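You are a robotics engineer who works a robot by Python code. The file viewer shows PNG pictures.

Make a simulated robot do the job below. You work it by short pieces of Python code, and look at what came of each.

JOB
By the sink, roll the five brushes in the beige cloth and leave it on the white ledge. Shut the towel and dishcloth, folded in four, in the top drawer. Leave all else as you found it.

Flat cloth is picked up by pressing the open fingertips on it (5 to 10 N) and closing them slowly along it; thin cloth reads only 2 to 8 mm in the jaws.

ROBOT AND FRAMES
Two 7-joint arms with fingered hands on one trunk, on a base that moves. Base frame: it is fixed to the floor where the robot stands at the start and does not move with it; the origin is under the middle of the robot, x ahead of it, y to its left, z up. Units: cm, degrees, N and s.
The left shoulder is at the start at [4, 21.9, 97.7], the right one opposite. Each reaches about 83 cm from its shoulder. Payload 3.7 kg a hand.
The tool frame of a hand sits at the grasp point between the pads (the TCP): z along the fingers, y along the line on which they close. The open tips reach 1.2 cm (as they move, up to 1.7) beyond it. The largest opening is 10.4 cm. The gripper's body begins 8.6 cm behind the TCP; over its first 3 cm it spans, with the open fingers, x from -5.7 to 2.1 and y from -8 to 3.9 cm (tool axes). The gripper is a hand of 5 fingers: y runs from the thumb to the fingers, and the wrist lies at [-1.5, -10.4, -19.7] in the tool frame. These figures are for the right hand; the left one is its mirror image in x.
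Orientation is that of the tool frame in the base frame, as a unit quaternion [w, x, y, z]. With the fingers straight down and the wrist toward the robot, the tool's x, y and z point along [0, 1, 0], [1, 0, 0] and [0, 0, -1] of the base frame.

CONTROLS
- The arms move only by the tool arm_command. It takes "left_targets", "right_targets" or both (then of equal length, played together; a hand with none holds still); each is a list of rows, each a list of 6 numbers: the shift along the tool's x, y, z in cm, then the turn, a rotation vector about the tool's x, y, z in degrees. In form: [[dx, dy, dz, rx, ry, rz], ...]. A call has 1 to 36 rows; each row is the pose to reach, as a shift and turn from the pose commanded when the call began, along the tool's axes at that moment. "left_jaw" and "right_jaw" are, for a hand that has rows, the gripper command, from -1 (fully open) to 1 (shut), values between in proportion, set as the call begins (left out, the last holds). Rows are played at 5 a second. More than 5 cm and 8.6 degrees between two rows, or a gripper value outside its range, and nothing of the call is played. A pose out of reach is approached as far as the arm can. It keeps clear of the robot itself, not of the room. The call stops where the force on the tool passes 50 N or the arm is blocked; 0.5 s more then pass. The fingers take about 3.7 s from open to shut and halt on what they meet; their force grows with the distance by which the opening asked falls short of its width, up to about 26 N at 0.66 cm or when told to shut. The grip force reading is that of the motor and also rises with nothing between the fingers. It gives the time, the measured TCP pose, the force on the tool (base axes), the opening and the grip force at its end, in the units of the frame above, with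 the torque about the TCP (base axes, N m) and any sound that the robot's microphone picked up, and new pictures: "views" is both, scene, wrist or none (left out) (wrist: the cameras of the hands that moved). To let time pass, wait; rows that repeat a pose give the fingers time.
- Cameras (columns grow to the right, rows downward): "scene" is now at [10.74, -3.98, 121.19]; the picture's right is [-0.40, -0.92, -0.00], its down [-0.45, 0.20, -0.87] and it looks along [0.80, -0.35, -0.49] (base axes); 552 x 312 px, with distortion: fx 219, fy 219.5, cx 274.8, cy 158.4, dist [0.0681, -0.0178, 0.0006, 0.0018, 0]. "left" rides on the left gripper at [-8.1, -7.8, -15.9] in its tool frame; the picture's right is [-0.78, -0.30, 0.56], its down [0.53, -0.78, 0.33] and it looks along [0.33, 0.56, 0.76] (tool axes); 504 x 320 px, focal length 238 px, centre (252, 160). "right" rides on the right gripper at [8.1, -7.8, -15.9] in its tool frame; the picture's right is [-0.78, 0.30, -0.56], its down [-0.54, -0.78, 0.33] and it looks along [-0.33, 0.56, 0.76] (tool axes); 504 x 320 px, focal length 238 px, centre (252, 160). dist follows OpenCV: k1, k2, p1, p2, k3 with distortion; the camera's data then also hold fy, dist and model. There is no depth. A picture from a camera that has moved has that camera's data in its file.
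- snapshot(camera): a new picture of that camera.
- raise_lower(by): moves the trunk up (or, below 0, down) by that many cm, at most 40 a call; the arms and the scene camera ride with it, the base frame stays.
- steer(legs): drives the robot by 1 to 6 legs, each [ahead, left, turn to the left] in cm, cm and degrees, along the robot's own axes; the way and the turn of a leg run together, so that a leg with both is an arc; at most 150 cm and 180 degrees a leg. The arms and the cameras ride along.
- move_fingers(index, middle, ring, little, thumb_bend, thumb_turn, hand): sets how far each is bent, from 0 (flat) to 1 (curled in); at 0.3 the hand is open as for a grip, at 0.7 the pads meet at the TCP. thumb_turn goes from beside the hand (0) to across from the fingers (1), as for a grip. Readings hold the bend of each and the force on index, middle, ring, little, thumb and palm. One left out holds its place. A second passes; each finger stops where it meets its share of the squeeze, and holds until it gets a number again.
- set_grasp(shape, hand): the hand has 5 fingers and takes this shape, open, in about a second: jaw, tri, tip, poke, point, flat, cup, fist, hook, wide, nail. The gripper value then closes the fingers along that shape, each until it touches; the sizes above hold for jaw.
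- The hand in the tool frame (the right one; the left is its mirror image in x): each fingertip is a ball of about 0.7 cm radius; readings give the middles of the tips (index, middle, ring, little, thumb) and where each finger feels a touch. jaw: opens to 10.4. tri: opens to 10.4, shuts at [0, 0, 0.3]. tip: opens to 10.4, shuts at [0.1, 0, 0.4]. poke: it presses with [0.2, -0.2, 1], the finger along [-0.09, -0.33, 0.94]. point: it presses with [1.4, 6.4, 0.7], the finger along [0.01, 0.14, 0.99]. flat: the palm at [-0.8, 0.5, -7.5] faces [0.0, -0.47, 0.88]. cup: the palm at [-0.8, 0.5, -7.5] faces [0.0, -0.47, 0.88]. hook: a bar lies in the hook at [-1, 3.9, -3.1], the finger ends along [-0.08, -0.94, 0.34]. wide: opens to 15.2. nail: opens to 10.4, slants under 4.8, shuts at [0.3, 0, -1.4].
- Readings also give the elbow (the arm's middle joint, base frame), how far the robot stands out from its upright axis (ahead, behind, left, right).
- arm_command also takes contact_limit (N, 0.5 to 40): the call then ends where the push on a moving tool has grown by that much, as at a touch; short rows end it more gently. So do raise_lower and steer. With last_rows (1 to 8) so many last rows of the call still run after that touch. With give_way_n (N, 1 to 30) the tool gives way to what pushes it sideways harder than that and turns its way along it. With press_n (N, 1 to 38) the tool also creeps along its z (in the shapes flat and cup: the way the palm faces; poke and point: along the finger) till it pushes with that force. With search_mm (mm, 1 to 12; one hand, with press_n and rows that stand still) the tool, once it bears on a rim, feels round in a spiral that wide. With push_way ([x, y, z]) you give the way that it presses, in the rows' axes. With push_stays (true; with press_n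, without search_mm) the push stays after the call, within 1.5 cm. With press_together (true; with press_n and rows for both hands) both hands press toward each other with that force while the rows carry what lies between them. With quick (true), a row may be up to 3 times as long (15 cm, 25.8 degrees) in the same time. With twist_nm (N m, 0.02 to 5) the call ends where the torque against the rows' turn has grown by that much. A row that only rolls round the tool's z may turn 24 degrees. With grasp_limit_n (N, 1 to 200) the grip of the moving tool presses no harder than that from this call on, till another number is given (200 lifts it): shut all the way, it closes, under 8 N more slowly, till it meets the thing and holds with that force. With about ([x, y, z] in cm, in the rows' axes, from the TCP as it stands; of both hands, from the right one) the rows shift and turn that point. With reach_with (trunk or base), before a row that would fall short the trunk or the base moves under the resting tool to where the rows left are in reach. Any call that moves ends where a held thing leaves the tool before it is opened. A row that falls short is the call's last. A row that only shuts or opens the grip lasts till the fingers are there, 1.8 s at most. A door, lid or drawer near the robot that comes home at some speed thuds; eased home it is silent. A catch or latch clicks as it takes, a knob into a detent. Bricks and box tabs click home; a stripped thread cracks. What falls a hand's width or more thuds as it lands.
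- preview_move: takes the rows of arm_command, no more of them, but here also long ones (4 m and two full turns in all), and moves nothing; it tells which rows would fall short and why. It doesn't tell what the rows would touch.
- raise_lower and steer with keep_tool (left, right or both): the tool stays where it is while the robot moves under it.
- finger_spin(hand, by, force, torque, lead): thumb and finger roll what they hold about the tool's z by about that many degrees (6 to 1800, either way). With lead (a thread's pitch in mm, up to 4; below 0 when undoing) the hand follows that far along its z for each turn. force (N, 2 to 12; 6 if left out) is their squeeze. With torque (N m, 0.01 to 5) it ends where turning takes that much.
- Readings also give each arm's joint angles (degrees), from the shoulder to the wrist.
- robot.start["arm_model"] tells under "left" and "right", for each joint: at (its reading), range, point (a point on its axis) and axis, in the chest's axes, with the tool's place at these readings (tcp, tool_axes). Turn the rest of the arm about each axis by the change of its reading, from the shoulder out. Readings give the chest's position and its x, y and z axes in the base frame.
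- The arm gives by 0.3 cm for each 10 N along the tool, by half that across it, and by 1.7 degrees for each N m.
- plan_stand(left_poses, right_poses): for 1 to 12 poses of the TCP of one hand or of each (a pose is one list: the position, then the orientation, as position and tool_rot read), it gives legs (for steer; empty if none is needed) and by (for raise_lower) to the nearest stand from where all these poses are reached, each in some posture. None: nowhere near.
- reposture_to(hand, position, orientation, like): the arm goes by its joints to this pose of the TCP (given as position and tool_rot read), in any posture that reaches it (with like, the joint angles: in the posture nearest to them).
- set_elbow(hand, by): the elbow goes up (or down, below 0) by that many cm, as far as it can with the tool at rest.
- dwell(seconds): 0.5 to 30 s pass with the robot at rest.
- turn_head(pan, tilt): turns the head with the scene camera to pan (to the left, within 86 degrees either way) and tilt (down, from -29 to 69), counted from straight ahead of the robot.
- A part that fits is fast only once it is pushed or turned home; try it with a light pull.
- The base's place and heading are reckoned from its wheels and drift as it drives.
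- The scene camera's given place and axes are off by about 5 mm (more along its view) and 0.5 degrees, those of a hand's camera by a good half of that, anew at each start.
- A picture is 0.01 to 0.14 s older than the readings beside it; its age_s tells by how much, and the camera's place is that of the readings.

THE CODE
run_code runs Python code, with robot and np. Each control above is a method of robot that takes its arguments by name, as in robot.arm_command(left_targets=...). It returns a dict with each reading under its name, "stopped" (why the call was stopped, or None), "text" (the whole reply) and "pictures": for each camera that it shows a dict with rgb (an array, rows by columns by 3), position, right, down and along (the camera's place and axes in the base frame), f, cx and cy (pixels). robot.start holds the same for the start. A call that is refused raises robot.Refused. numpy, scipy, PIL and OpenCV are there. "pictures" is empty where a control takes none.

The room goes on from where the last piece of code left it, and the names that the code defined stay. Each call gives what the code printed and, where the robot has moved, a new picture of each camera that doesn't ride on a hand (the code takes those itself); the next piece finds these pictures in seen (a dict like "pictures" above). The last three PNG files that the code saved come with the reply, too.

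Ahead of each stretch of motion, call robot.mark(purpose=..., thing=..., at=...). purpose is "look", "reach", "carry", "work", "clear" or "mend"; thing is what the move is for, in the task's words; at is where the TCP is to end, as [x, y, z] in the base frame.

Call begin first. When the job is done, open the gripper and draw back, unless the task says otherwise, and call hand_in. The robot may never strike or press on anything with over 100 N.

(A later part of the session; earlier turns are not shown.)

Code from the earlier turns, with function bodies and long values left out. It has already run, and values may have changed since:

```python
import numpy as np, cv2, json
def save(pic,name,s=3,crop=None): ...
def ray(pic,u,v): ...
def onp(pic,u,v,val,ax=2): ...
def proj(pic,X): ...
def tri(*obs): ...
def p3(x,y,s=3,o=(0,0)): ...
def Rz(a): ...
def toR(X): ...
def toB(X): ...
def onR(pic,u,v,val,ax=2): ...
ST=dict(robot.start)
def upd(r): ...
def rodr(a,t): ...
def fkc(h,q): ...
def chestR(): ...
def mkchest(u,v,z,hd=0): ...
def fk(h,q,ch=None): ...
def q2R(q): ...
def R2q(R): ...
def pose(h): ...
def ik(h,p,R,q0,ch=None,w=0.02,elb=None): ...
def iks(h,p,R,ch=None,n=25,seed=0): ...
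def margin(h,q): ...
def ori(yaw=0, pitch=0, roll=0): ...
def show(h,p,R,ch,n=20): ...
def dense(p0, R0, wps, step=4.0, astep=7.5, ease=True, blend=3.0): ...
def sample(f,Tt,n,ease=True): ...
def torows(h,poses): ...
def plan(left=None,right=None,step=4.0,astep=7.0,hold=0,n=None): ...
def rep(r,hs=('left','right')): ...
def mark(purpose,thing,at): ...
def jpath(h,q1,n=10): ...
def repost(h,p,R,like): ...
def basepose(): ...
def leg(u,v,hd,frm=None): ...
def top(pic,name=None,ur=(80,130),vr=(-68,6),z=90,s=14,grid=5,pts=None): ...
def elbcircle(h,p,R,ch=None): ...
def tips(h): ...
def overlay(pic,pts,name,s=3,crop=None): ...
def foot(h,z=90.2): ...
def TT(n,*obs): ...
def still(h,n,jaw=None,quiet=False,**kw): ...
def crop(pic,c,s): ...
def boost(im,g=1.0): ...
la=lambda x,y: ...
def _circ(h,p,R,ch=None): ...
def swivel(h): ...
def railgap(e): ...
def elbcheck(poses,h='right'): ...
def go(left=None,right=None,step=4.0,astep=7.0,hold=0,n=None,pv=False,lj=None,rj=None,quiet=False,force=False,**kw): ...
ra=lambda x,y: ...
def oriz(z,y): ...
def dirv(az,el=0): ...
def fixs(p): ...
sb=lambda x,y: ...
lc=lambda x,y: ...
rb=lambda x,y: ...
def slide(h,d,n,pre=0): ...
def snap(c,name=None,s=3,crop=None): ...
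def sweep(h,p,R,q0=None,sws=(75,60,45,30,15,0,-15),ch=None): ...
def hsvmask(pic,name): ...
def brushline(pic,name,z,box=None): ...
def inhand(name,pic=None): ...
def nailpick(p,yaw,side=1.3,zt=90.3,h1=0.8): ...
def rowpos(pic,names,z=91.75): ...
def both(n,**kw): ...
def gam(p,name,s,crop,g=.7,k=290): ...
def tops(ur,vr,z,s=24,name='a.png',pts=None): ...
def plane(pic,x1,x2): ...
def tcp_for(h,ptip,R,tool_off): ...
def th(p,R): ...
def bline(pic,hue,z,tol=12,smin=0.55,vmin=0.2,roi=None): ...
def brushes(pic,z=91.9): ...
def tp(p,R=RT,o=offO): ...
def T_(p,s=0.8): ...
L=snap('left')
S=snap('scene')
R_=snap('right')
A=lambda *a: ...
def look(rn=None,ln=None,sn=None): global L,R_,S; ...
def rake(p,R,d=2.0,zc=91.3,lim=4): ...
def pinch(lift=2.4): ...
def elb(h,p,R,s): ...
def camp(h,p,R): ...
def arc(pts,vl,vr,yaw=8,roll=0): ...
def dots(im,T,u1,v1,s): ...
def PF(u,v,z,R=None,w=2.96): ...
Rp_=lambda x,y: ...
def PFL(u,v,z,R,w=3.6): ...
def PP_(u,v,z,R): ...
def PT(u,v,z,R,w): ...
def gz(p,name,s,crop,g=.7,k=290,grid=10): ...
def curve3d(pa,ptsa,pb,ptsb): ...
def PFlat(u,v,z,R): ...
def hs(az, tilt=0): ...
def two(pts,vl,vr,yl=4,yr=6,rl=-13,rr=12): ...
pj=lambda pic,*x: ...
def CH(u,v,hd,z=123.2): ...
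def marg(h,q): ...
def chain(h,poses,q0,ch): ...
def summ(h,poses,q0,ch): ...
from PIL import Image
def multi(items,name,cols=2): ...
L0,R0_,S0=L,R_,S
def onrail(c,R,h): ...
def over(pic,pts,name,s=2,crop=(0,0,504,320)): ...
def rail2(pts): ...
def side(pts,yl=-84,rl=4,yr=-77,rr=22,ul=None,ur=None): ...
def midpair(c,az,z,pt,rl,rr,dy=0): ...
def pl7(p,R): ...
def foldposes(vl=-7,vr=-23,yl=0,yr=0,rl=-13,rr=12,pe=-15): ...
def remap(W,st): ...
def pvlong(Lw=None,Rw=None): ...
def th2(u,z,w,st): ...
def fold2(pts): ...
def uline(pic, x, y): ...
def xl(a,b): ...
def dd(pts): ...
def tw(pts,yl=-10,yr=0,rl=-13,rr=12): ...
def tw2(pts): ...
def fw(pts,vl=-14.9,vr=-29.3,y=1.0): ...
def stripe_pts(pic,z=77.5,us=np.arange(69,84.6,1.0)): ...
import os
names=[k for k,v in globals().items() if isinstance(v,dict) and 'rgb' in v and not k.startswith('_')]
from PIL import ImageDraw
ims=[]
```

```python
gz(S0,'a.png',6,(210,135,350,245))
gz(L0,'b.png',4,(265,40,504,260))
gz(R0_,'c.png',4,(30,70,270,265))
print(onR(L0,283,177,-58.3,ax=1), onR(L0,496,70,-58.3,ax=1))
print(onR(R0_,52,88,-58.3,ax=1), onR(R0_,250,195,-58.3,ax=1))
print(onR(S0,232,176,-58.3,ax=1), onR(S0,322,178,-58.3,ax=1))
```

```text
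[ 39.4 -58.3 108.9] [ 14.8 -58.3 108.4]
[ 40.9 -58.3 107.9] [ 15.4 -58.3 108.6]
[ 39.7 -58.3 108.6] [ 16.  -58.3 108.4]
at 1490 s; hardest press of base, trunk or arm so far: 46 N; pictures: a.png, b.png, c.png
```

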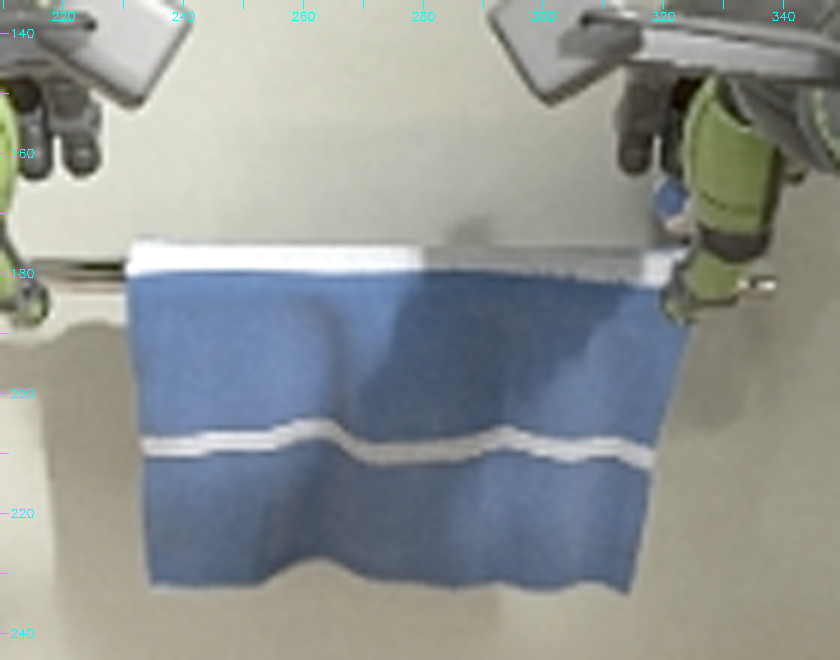

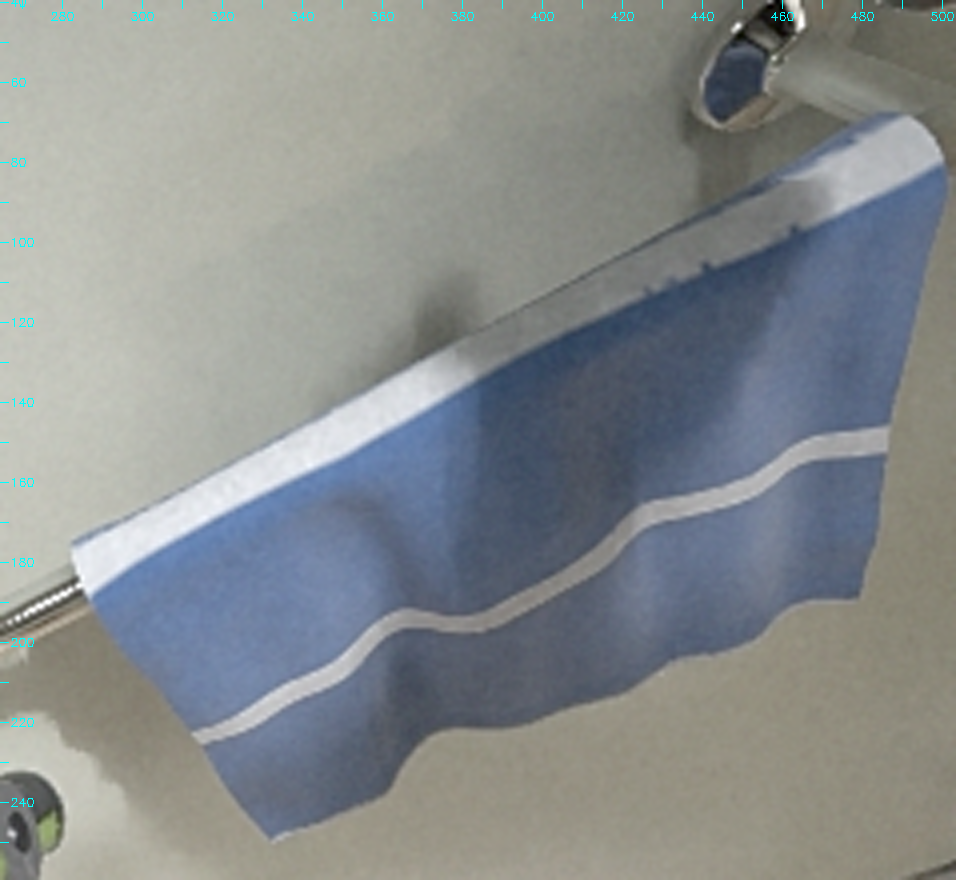

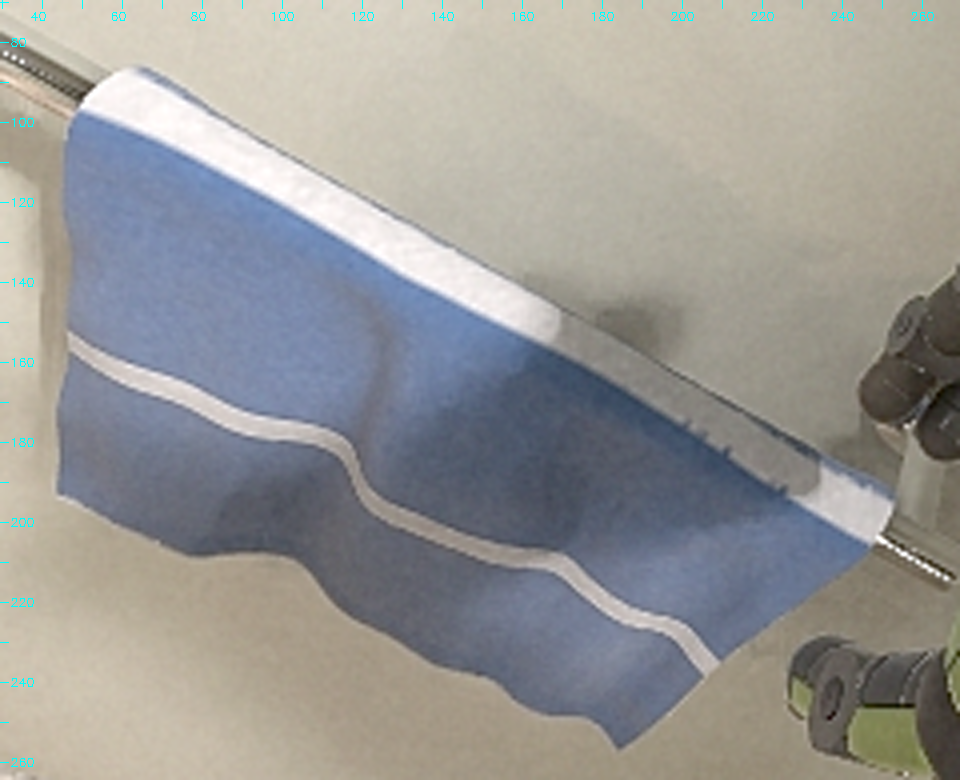

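```python
print(TT('topL',(L0,284,178),(R0_,52,92),(S0,231,177)))
print(TT('topR',(L0,500,78),(R0_,251,199)))
print(TT('strL',(L0,313.5,223.5),(R0_,46.5,154.5),(S0,233,208.5)))
print(TT('strR',(L0,486.5,149),(R0_,207.5,236),(S0,318.5,211)))
print(TT('botL',(L0,332.5,249),(R0_,44,193),(S0,234.5,232)))
print(TT('botR',(L0,479,189),(R0_,184.5,256.5),(S0,314.5,233.5)))
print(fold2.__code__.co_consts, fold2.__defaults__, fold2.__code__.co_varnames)
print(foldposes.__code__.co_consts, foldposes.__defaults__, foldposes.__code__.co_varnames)
for k in ['UL','UR','sq','sqL','tw','tw2','fw','L3','R3','Ls','Rs','Ld','Lx','Rx','lift']:
    v_=globals()[k]
    try:
        if isinstance(v_,list): print(k,[np.round(x_[0],1).tolist() for x_ in v_])
        else: print(k,v_)
    except Exception as e_: print(k,'?',v_)
```

```text
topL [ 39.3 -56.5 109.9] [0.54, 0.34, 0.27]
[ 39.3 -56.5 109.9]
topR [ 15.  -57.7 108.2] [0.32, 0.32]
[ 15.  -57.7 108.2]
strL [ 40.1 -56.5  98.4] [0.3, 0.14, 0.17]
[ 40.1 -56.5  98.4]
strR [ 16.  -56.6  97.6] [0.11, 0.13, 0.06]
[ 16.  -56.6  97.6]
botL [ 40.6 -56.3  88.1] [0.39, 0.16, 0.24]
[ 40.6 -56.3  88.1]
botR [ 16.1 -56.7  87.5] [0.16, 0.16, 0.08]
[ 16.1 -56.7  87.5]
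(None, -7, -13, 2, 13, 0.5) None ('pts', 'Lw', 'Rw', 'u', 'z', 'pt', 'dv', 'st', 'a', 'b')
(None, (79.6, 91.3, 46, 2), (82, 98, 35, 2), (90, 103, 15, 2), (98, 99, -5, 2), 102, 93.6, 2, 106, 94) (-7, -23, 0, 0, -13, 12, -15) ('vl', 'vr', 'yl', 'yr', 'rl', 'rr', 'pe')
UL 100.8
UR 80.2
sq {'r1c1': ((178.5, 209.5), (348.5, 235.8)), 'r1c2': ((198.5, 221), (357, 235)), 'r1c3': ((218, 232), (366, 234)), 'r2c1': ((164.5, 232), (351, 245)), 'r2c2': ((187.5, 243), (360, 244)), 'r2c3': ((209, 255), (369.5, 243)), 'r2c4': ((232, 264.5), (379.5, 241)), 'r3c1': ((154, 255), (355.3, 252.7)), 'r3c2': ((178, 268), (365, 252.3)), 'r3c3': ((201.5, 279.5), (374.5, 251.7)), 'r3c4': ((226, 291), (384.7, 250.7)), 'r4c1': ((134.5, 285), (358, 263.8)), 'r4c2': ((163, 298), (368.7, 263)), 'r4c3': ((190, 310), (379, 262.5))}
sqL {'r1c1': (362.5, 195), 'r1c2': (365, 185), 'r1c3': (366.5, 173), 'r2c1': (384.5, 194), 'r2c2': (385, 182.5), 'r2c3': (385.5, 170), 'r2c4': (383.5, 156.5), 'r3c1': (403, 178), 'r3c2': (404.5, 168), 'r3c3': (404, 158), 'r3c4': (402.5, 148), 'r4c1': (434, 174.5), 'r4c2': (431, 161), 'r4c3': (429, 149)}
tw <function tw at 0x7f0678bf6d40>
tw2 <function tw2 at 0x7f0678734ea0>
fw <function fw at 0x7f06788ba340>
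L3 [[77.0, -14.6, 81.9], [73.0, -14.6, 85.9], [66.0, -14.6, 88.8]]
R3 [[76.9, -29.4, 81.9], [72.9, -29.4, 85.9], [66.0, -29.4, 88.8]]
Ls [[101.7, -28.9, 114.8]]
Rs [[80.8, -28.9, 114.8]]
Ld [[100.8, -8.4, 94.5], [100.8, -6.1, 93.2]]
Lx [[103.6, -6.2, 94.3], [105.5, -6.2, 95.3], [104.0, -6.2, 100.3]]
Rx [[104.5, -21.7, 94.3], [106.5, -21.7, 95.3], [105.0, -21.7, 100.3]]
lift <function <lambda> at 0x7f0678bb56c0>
at 1490 s; hardest press of base, trunk or arm so far: 46 N; pictures: none, as the robot has not moved
```

```python
def avgpic(cam,n=8):
    ps=[robot.snapshot(camera=cam)['pictures'][cam] for _ in range(n)]
    p=dict(ps[-1]); p['rgb']=np.mean([q['rgb'].astype(float) for q in ps],0); return p
Ra_=avgpic('right'); La_=avgpic('left'); Sa_=avgpic('scene')
gz(Ra_,'a.png',12,(205,185,275,280))
gz(La_,'b.png',9,(340,135,445,200))
print(TT('stripe fold',(La_,298,180),(Ra_,177.5,165.5),(Sa_,309,189.5)))
print(TT('stripe free',(La_,357.5,234),(Ra_,141,239.5),(Sa_,322.5,225)))
print(TT('freeR',(La_,436.5,184),(Ra_,230.5,273),(Sa_,353,221)))
print(TT('freeL',(La_,278,277),(Ra_,46,195)))
print(TT('foldR',(La_,352,147),(Ra_,237,194),(Sa_,336.5,186)))
print(TT('lowR',(La_,363,145.5),(Ra_,244,201.5),(Sa_,340.5,187.5)))
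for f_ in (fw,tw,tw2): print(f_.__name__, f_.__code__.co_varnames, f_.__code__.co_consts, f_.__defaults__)
print(toR(np.array(Ra_['position'])), toR(np.array(La_['position'])), toR(np.array(Sa_['position'])))
```

```text
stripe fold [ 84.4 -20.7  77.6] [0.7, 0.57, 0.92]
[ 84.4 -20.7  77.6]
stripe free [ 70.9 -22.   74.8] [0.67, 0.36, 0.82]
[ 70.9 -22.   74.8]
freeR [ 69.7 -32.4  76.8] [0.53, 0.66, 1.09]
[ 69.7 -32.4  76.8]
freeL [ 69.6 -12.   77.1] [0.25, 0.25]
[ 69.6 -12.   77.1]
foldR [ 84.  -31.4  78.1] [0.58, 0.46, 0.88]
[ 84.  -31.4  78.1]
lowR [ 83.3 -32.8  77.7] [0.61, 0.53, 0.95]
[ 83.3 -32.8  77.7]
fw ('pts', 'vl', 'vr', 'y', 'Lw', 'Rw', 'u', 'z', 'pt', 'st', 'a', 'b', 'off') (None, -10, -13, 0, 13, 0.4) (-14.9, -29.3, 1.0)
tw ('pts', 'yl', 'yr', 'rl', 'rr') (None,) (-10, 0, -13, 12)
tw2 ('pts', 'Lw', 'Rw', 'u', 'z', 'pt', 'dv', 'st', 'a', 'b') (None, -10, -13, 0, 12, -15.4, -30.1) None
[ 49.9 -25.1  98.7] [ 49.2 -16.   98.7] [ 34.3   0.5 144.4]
at 1490 s; hardest press of base, trunk or arm so far: 46 N; pictures: a.png, b.png
```

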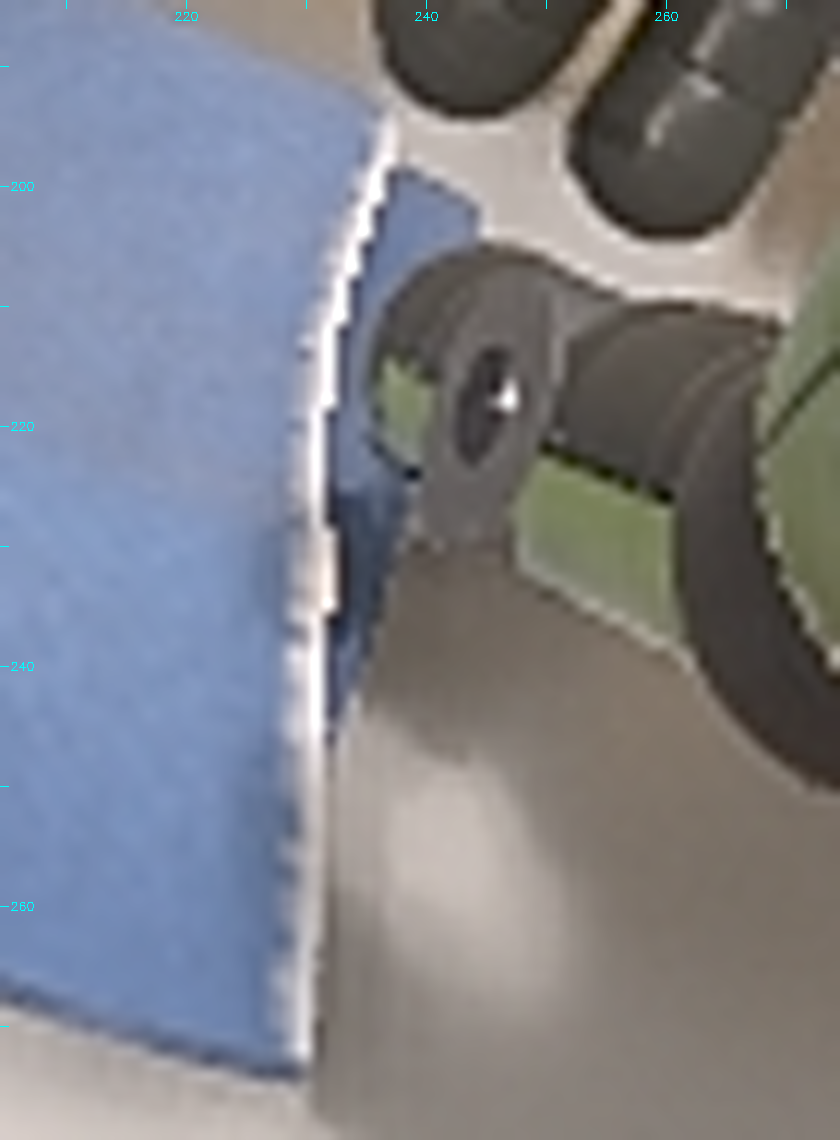

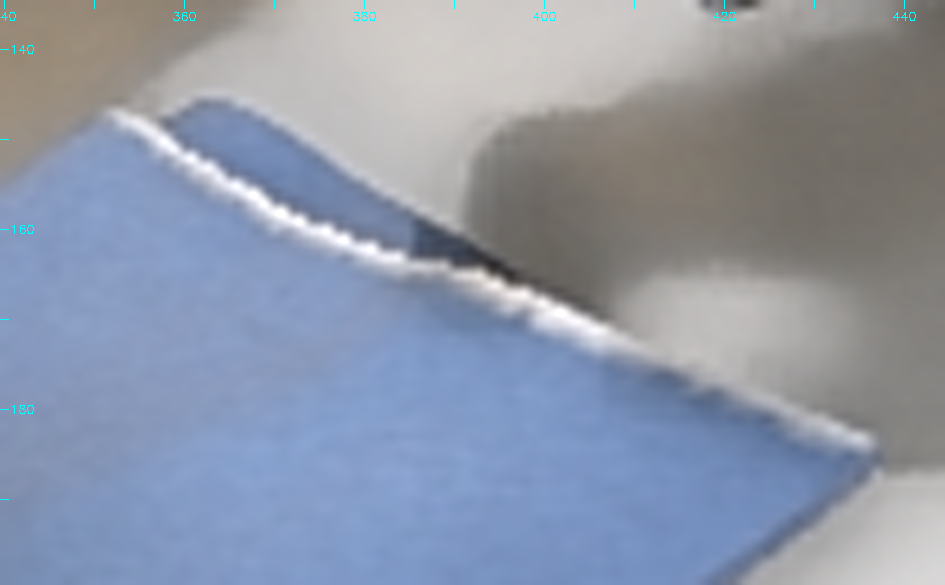

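```python
print(TT('foldL',(Ra_,122,136),(Sa_,286.5,193)))
print(TT('foldL3',(La_,250.5,206),(Ra_,121,136),(Sa_,286,193.5)))
gz(Ra_,'a.png',6,(35,125,200,250))
def toptile(pics,ur,vr,z,s):
    ims=[]
    for p in pics:
        top(p,'_t.png',ur,vr,z,s,2); ims.append(Image.open('_t.png').copy())
    M=Image.new('RGB',(sum(i.width for i in ims),ims[0].height)); x=0
    for i in ims: M.paste(i,(x,0)); x+=i.width
    return M
toptile([La_,Ra_,Sa_],(64,90),(-38,-7),78.0,18).save('b.png')
```

```text
foldL [ 83.5 -11.2  78.8] [0.68, 0.68]
[ 83.5 -11.2  78.8]
foldL3 [ 83.4 -11.4  78.5] [0.77, 0.66, 1.0]
[ 83.4 -11.4  78.5]
Traceback (most recent call last):
  File "code484", line 11, in <module>
    toptile([La_,Ra_,Sa_],(64,90),(-38,-7),78.0,18).save('b.png')
    ~~~~~~~^^^^^^^^^^^^^^^^^^^^^^^^^^^^^^^^^^^^^^^^
  File "code484", line 7, in toptile
    top(p,'_t.png',ur,vr,z,s,2); ims.append(Image.open('_t.png').copy())
    ~~~^^^^^^^^^^^^^^^^^^^^^^^^
  File "code14", line 22, in top
    if name: Image.fromarray(im).save(name)
             ~~~~~~~~~~~~~~~^^^^
TypeError: Cannot handle this data type: (1, 1, 3), <f8
at 1490 s; hardest press of base, trunk or arm so far: 46 N; pictures: a.png
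```

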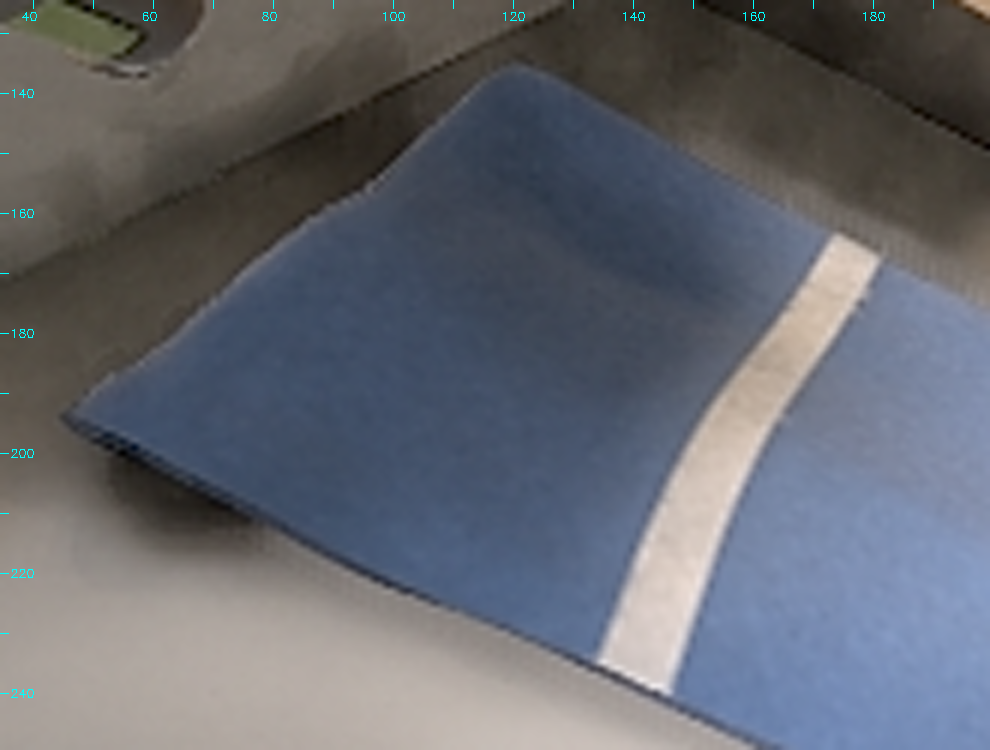

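```python
print(ST['left_joint angles'],ST['right_joint angles'])
print(tips('left'))
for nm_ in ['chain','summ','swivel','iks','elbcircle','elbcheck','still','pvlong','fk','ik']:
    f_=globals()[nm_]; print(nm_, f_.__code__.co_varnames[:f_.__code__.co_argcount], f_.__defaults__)
for pt in (18,24,30):
    Lw=[(A(70,-15,83),ori(-10,pt+4,-13)),(A(71.5,-15,78.5),ori(-10,pt,-13)),(A(75.5,-15,79.3),ori(-10,pt,-13))]
    Rw=[(A(70,-29.4,83),ori(0,pt+4,13)),(A(71.5,-29.4,78.5),ori(0,pt,13)),(A(75.5,-29.4,79.3),ori(0,pt,13))]
    print(pt); print(pvlong(Lw,Rw))
```

```text
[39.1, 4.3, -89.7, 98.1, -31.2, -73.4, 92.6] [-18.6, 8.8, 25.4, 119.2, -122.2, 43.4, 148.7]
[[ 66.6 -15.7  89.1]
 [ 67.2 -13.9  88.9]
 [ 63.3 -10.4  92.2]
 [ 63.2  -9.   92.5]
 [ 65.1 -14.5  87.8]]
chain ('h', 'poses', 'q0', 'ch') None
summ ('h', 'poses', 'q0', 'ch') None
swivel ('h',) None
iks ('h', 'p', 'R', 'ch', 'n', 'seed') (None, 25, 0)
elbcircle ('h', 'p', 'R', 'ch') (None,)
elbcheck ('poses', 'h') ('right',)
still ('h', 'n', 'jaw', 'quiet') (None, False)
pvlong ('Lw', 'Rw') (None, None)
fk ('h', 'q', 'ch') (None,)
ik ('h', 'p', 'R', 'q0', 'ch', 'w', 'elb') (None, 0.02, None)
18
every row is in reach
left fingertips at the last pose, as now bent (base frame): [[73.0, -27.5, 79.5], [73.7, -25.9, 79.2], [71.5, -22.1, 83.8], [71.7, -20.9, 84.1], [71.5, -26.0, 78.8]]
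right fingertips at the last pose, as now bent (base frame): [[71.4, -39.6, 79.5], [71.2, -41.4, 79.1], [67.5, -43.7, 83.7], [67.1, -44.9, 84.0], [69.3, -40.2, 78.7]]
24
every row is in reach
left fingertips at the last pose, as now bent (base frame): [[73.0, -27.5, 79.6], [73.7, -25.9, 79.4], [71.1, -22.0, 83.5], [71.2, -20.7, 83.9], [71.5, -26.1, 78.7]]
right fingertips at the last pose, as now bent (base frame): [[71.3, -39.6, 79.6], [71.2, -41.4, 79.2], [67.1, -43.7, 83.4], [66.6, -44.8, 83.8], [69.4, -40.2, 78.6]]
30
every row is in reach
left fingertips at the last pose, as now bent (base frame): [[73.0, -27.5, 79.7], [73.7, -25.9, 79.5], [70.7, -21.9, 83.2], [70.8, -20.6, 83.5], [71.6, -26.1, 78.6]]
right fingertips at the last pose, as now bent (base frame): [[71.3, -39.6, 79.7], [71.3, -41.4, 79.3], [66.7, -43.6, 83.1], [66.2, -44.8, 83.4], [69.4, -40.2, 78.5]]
at 1490 s; hardest press of base, trunk or arm so far: 46 N; pictures: scene
```

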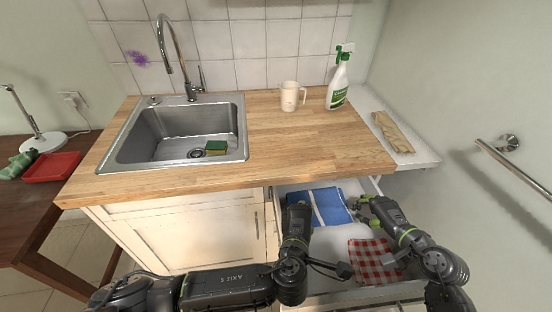

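```python
WO={'right':np.array([-1.5,-10.4,-19.7]),'left':np.array([1.5,-10.4,-19.7])}
for pt in (15,20,25):
    R=ori(0,pt,13); 
    for u_,z_ in ((71.5,78.5),(75.5,79.3)):
        p=A(u_,-29.4,z_); w_=p+R@WO['right']
        print(pt,u_,'wrist',w_)
    ps=[(A(65.9,-29.4,88.8)*(1-t_)+t_*A(71.5,-29.4,78.5),ori(0,34*(1-t_)+t_*pt,13)) for t_ in (.25,.5,.75,1)]+[(A(75.5,-29.4,79.3),R)]
    try:
        print(summ('right',ps,np.array(ST['right_joint angles']),ST_ch if False else None))
    except Exception as e_: print('ERR',repr(e_))
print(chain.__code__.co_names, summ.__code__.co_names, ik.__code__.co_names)
print([j['range'] for j in robot.start['arm_model']['right']['joints']] if 'joints' in robot.start['arm_model']['right'] else robot.start['arm_model']['right'].keys())
```

```text
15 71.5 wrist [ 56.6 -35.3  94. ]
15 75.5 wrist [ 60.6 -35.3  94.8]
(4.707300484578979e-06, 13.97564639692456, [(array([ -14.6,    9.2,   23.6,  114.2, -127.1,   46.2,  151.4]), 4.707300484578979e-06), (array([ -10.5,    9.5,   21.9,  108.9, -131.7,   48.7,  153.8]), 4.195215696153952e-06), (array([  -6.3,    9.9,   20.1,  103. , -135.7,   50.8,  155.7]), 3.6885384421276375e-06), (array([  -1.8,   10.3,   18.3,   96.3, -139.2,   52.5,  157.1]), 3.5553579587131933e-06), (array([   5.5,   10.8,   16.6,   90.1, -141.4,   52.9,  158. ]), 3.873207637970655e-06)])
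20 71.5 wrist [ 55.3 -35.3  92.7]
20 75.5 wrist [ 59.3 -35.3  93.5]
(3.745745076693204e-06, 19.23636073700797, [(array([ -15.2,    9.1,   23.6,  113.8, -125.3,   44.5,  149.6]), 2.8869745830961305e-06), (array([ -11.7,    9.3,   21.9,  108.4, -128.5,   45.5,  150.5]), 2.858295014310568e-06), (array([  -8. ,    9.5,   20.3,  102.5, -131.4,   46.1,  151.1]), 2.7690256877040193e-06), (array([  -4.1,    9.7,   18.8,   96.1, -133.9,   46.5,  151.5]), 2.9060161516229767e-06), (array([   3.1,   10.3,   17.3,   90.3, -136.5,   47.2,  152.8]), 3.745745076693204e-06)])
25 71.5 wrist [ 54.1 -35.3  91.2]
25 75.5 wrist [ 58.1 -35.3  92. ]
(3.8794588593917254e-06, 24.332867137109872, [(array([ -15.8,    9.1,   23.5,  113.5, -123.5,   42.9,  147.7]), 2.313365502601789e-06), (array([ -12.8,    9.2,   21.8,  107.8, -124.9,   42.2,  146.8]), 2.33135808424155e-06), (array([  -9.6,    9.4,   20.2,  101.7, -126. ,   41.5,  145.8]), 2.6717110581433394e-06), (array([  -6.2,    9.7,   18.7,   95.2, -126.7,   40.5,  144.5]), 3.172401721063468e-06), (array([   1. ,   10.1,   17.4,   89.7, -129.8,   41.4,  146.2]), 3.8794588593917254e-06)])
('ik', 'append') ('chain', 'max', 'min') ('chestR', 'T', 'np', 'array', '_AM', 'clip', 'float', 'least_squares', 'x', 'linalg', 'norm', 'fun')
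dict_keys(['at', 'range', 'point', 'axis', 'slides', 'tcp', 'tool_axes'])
at 1490 s; hardest press of base, trunk or arm so far: 46 N; pictures: none, as the robot has not moved
```

```python
RLp=ori(-10,20,-10); RRp=ori(0,20,12)
PK={'right':np.array([0.2,-0.2,1.0]),'left':np.array([-0.2,-0.2,1.0])}
pL_=A(70.7,-15.8,78.0)-RLp@PK['left']; pR_=A(70.7,-28.8,78.0)-RRp@PK['right']
print(pL_,pR_, pR_+RRp@WO['right'])
Lw=[(A(69.3,-15.3,83),ori(-10,24,-11)),(pL_,RLp)]
Rw=[(A(69.3,-29,83),ori(0,24,12)),(pR_,RRp)]
print(pvlong(Lw,Rw))
mark('mend','towel',pR_)
upd(robot.set_grasp(shape='poke',hand='left')); upd(robot.set_grasp(shape='poke',hand='right'))
r=go(left=Lw,right=Rw,step=2.5,contact_limit=12)
look()
print(tips('left'),tips('right'),toR(np.array(ST['right_elbow'])))
gz(L,'a.png',2,(0,0,504,320)); gz(R_,'b.png',2,(0,0,504,320)); gz(S,'c.png',6,(265,165,425,290))
```

```text
[ 70.6 -15.4  79. ] [ 70.6 -29.2  78.9] [ 54.3 -34.8  93.2]
every row is in reach
left fingertips at the last pose, as now bent (base frame): [[68.2, -27.2, 79.2], [68.8, -25.5, 79.0], [66.4, -22.0, 83.5], [66.5, -20.8, 83.9], [66.6, -25.7, 78.4]]
right fingertips at the last pose, as now bent (base frame): [[66.5, -38.7, 79.1], [66.4, -40.4, 78.7], [62.5, -42.7, 83.3], [62.1, -43.9, 83.7], [64.5, -39.3, 78.3]]
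t 1498.0 stopped: None
  left [ 70.6 -15.4  79. ] z [0.3, -0.23, -0.93] yaw -10 F [-2.   0.6  0.1] w 0.0 gf 0.2 ff [0.0, 0.0, 0.0, 0.1, 0.1, 0.1] elb [48.4 20.4 99.2] q [ 40.  -2. -87.  74. -17. -60.  91.]
  right [ 70.6 -29.2  79. ] z [0.34, 0.21, -0.92] yaw 0 F [-0.3 -0.8  0.4] w 0.0 gf 0.0 ff [0.0, 0.0, 0.0, 0.0, 0.1, 0.0] elb [ 26.2 -25.3  91.9] q [  -6.    8.   20.  100. -136.   47.  152.]
[[ 70.6 -15.7  78.7]
 [ 69.1 -13.4  83.1]
 [ 68.9 -11.7  83.5]
 [ 68.8 -10.3  83.8]
 [ 69.  -15.1  82.8]] [[ 70.7 -28.9  78.8]
 [ 68.8 -31.   83. ]
 [ 68.2 -32.8  83.4]
 [ 67.9 -34.   83.5]
 [ 68.8 -29.4  82.7]] [ 26.2 -25.3  91.9]
at 1498 s; hardest press of base, trunk or arm so far: 46 N; pictures: scene, a.png, b.png, c.png
```

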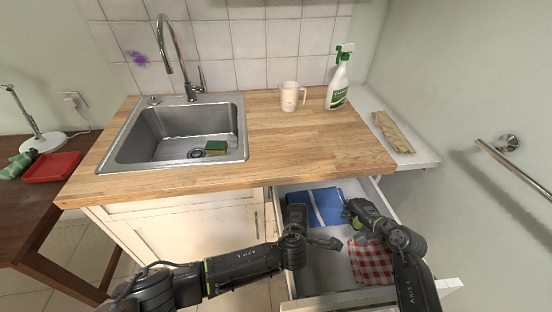

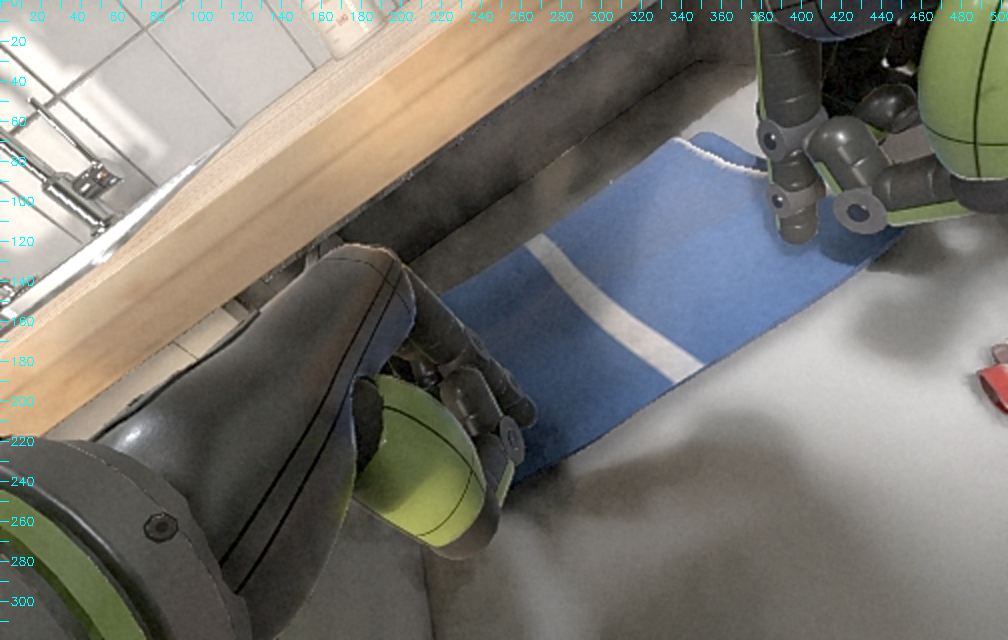

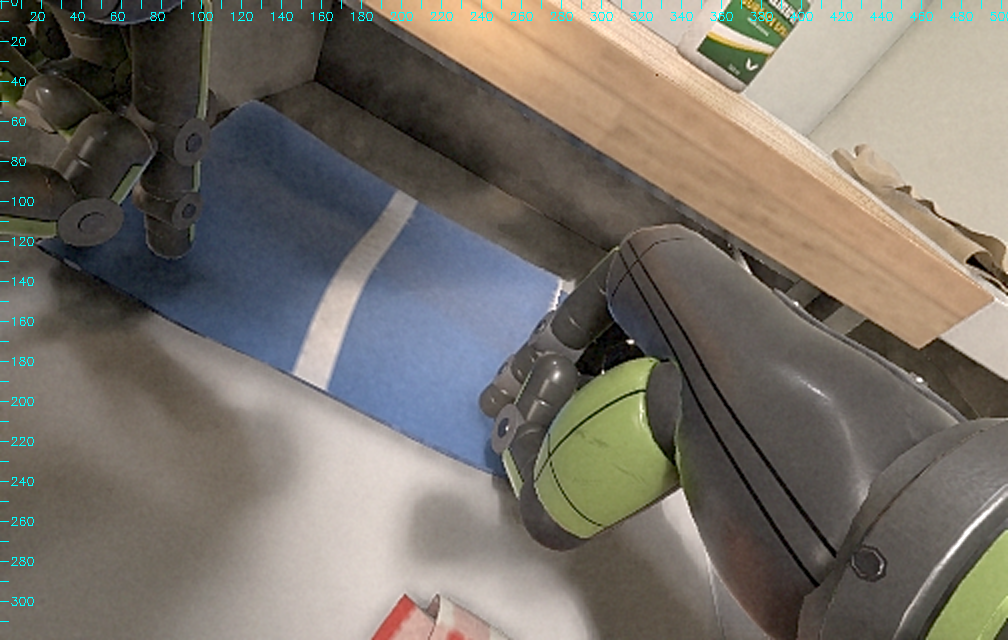

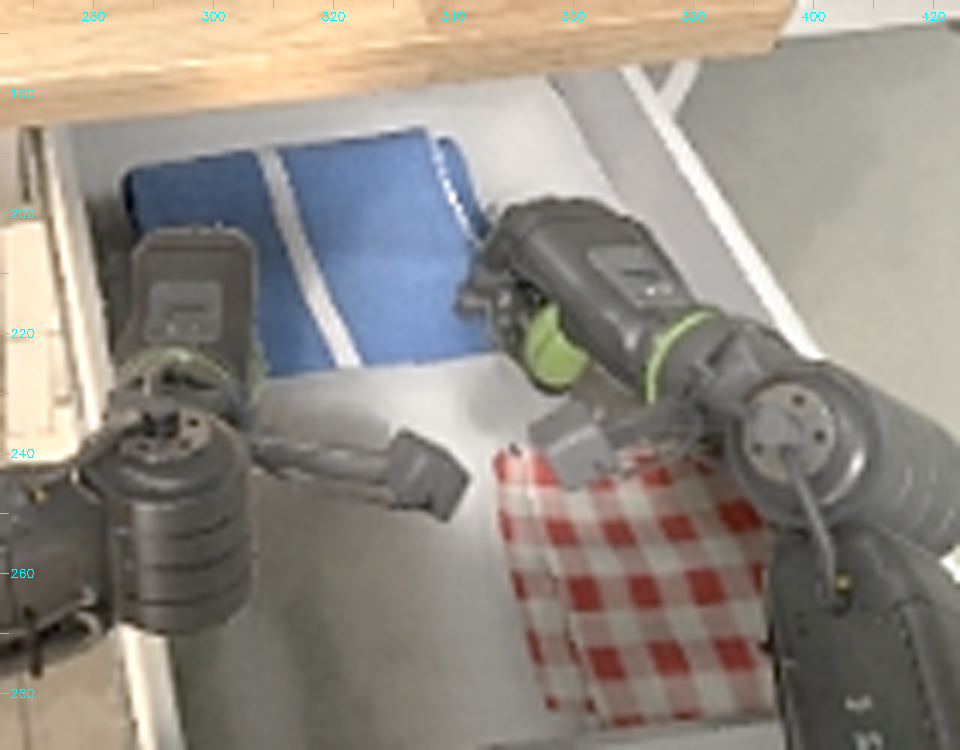

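```python
print(TT('free',(L,345,186),(R_,155,191),(S,322.5,225)))
print(TT('fold',(L,268,119),(R_,203,97),(S,309,189.5)))
print(onR(L,345,186,76.9),onR(R_,155,191,76.9),onR(L,268,119,78.4),onR(R_,203,97,78.4))
print(onR(R_,17,122,76.9),onR(R_,250,238,76.9),onR(L,258,240,76.9),onR(L,448,120,76.9))
Sb0=S; Lb0=L; Rb0=R_
def slidep(du,n,press,pre=0,**kw):
    rows={}
    for h_ in ('left','right'):
        p_,R_h=pose(h_)
        rows[h_]=[[0]*6]*pre+[list(R_h.T@A(du*(k+1)/n,0,0))+[0,0,0] for k in range(n)]
    r=robot.arm_command(left_targets=rows['left'],right_targets=rows['right'],press_n=press,**kw); upd(r); rep(r); return r
rows=[[0]*6]*8
r=robot.arm_command(left_targets=rows,right_targets=rows,press_n=3); upd(r); rep(r)
print(tips('left')[0],tips('right')[0])
look(); gz(L,'a.png',2,(0,0,504,320)); gz(R_,'b.png',2,(0,0,504,320))
```

```text
free [ 69.9 -22.2  75.9] [0.24, 0.1, 0.14]
[ 69.9 -22.2  75.9]
fold [ 83.6 -20.9  78. ] [0.45, 0.35, 0.14]
[ 83.6 -20.9  78. ]
[ 68.9 -22.1  76.9] [ 69.2 -22.2  76.9] [ 82.1 -21.   78.4] [ 83.5 -20.8  78.4]
[ 69.6 -11.7  76.9] [ 68.9 -30.6  76.9] [ 69.1 -13.9  76.9] [ 68.8 -31.2  76.9]
t 1499.9 stopped: None
  left [ 70.6 -15.4  78. ] z [0.3, -0.23, -0.93] yaw -10 F [-1.8  0.1  0.3] w 0.0 gf 0.1 ff [0.0, 0.0, 0.1, 0.1, 0.0, 0.0] elb [48.  20.1 99. ] q [ 40.  -3. -87.  72. -18. -58.  92.]
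  right [ 70.6 -29.1  78.1] z [0.34, 0.21, -0.92] yaw 0 F [-0.4 -0.7  0.6] w 0.0 gf 0.1 ff [0.0, 0.1, 0.0, 0.1, 0.1, 0.0] elb [ 26.3 -25.2  91.9] q [  -6.    8.   19.   98. -135.   46.  151.]
[ 70.6 -15.7  77.8] [ 70.8 -28.8  78. ]
at 1500 s; hardest press of base, trunk or arm so far: 46 N; pictures: scene, a.png, b.png
```

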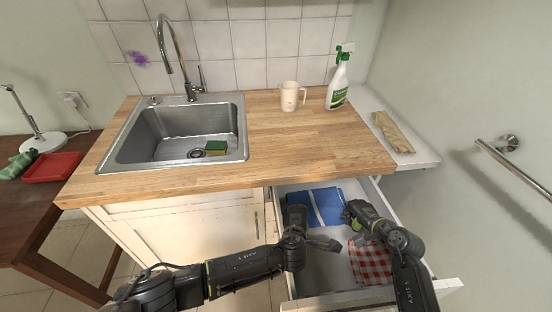

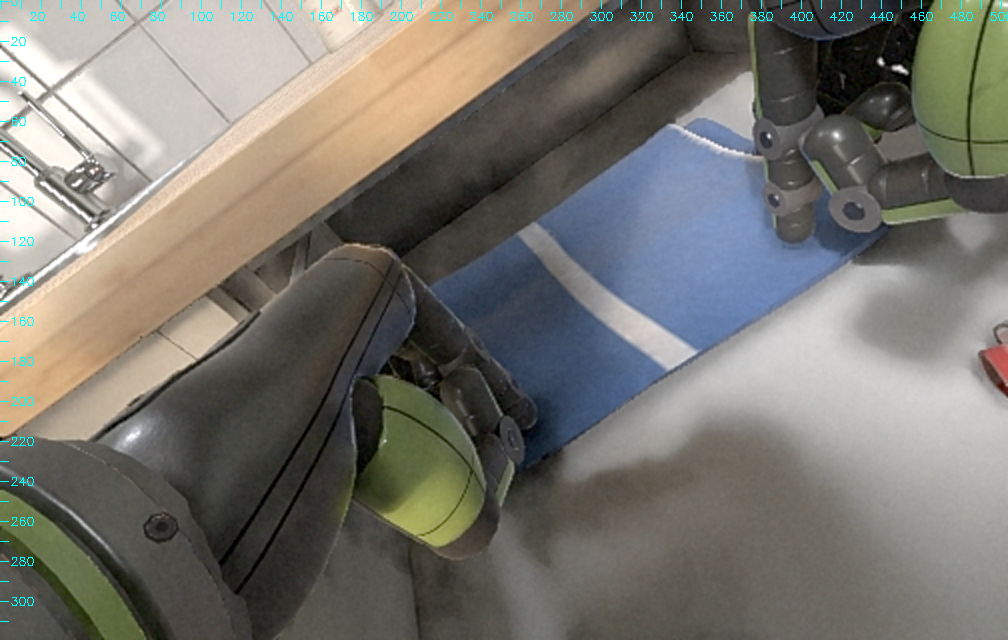

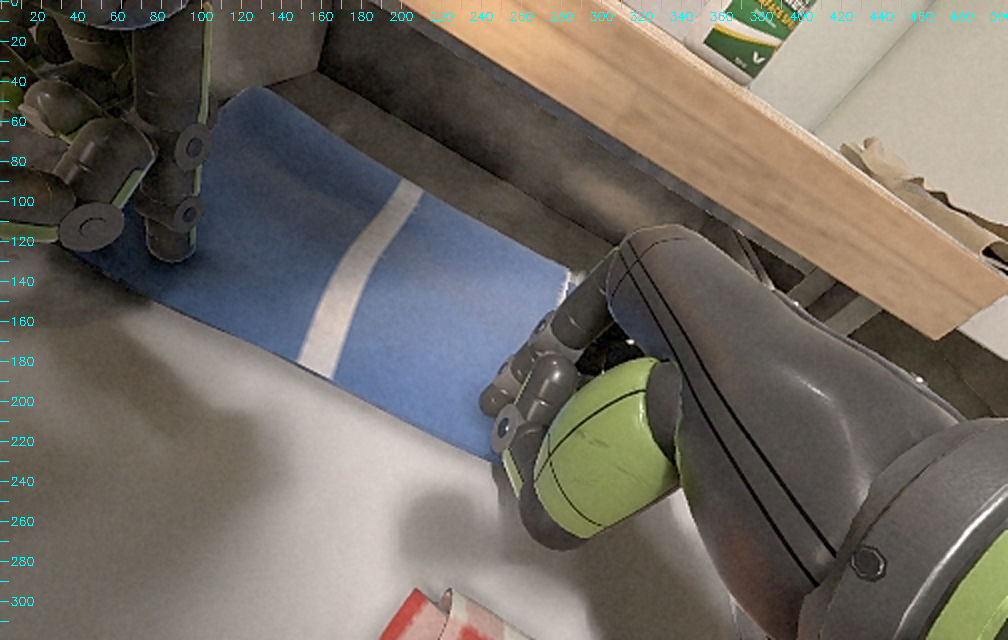

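```python
rows=[[0]*6]*12
r=robot.arm_command(left_targets=rows,right_targets=rows,press_n=3); upd(r); rep(r)
print(tips('left')[0],tips('right')[0])
look(); gz(L,'a.png',2,(0,0,504,320)); gz(R_,'b.png',2,(0,0,504,320))
```

```text
t 1502.7 stopped: None
  left [ 70.6 -15.5  77.3] z [0.3, -0.23, -0.93] yaw -10 F [-2.3  0.2  2.7] w 0.0 gf 0.1 ff [0.0, 0.0, 0.0, 0.0, 0.1, 0.0] elb [47.9 19.8 98.8] q [ 39.  -3. -87.  70. -19. -57.  93.]
  right [ 70.6 -29.   77.5] z [0.34, 0.21, -0.92] yaw 0 F [-0.2 -0.9  2. ] w 0.0 gf 0.1 ff [0.0, 0.1, 0.0, 0.1, 0.1, 0.0] elb [ 26.3 -25.1  91.8] q [  -6.    8.   19.   97. -134.   45.  150.]
[ 70.8 -15.8  77.1] [ 70.8 -28.7  77.3]
at 1503 s; hardest press of base, trunk or arm so far: 46 N; pictures: scene, a.png, b.png
```

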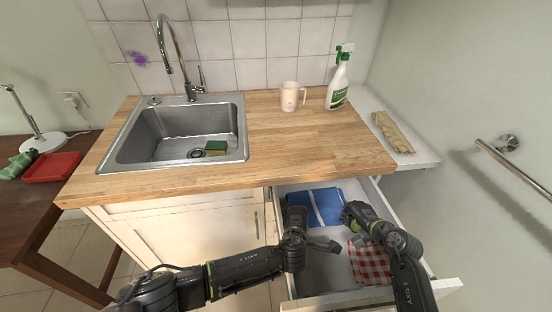

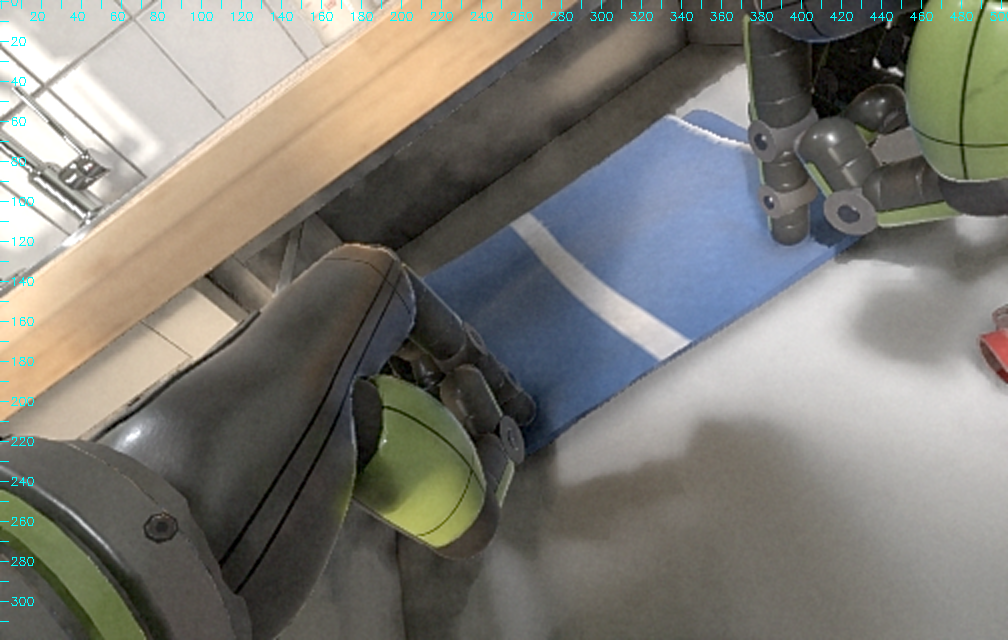

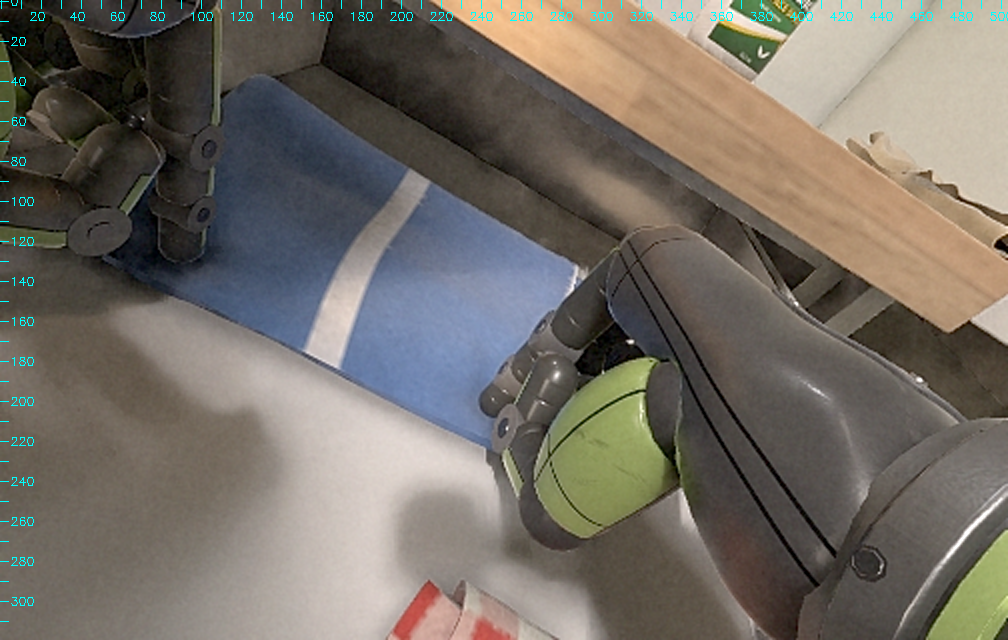

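```python
Sb1=avgpic('scene',4); Lb1=L; Rb1=R_
mark('mend','towel',pose('right')[0]+A(2.5,0,0))
slidep(2.5,10,3)
print(tips('left')[0],tips('right')[0])
look(); gz(L,'a.png',2,(0,0,504,320)); gz(R_,'b.png',2,(0,0,504,320))
Sb2=avgpic('scene',4)
multi([(Sb1,7,(275,172,365,235)),(Sb2,7,(275,172,365,235))],'c.png')
```

```text
t 1505.2 stopped: None
  left [ 73.2 -15.5  77.3] z [0.3, -0.23, -0.93] yaw -10 F [-3.   0.4  2.8] w 0.0 gf 0.1 ff [0.0, 0.0, 0.0, 0.1, 0.0, 0.0] elb [48.5 19.  99.5] q [ 41.  -5. -85.  65. -17. -53.  92.]
  right [ 73.1 -29.   77.4] z [0.34, 0.21, -0.92] yaw 0 F [-1.1 -0.5  2.5] w 0.0 gf 0.1 ff [0.1, 0.0, 0.0, 0.0, 0.1, 0.0] elb [ 28.7 -25.3  91.8] q [  -1.    8.   18.   92. -136.   45.  150.]
[ 73.7 -15.8  77.1] [ 72.6 -28.7  77.3]
at 1505 s; hardest press of base, trunk or arm so far: 46 N; pictures: scene, a.png, b.png, c.png
```

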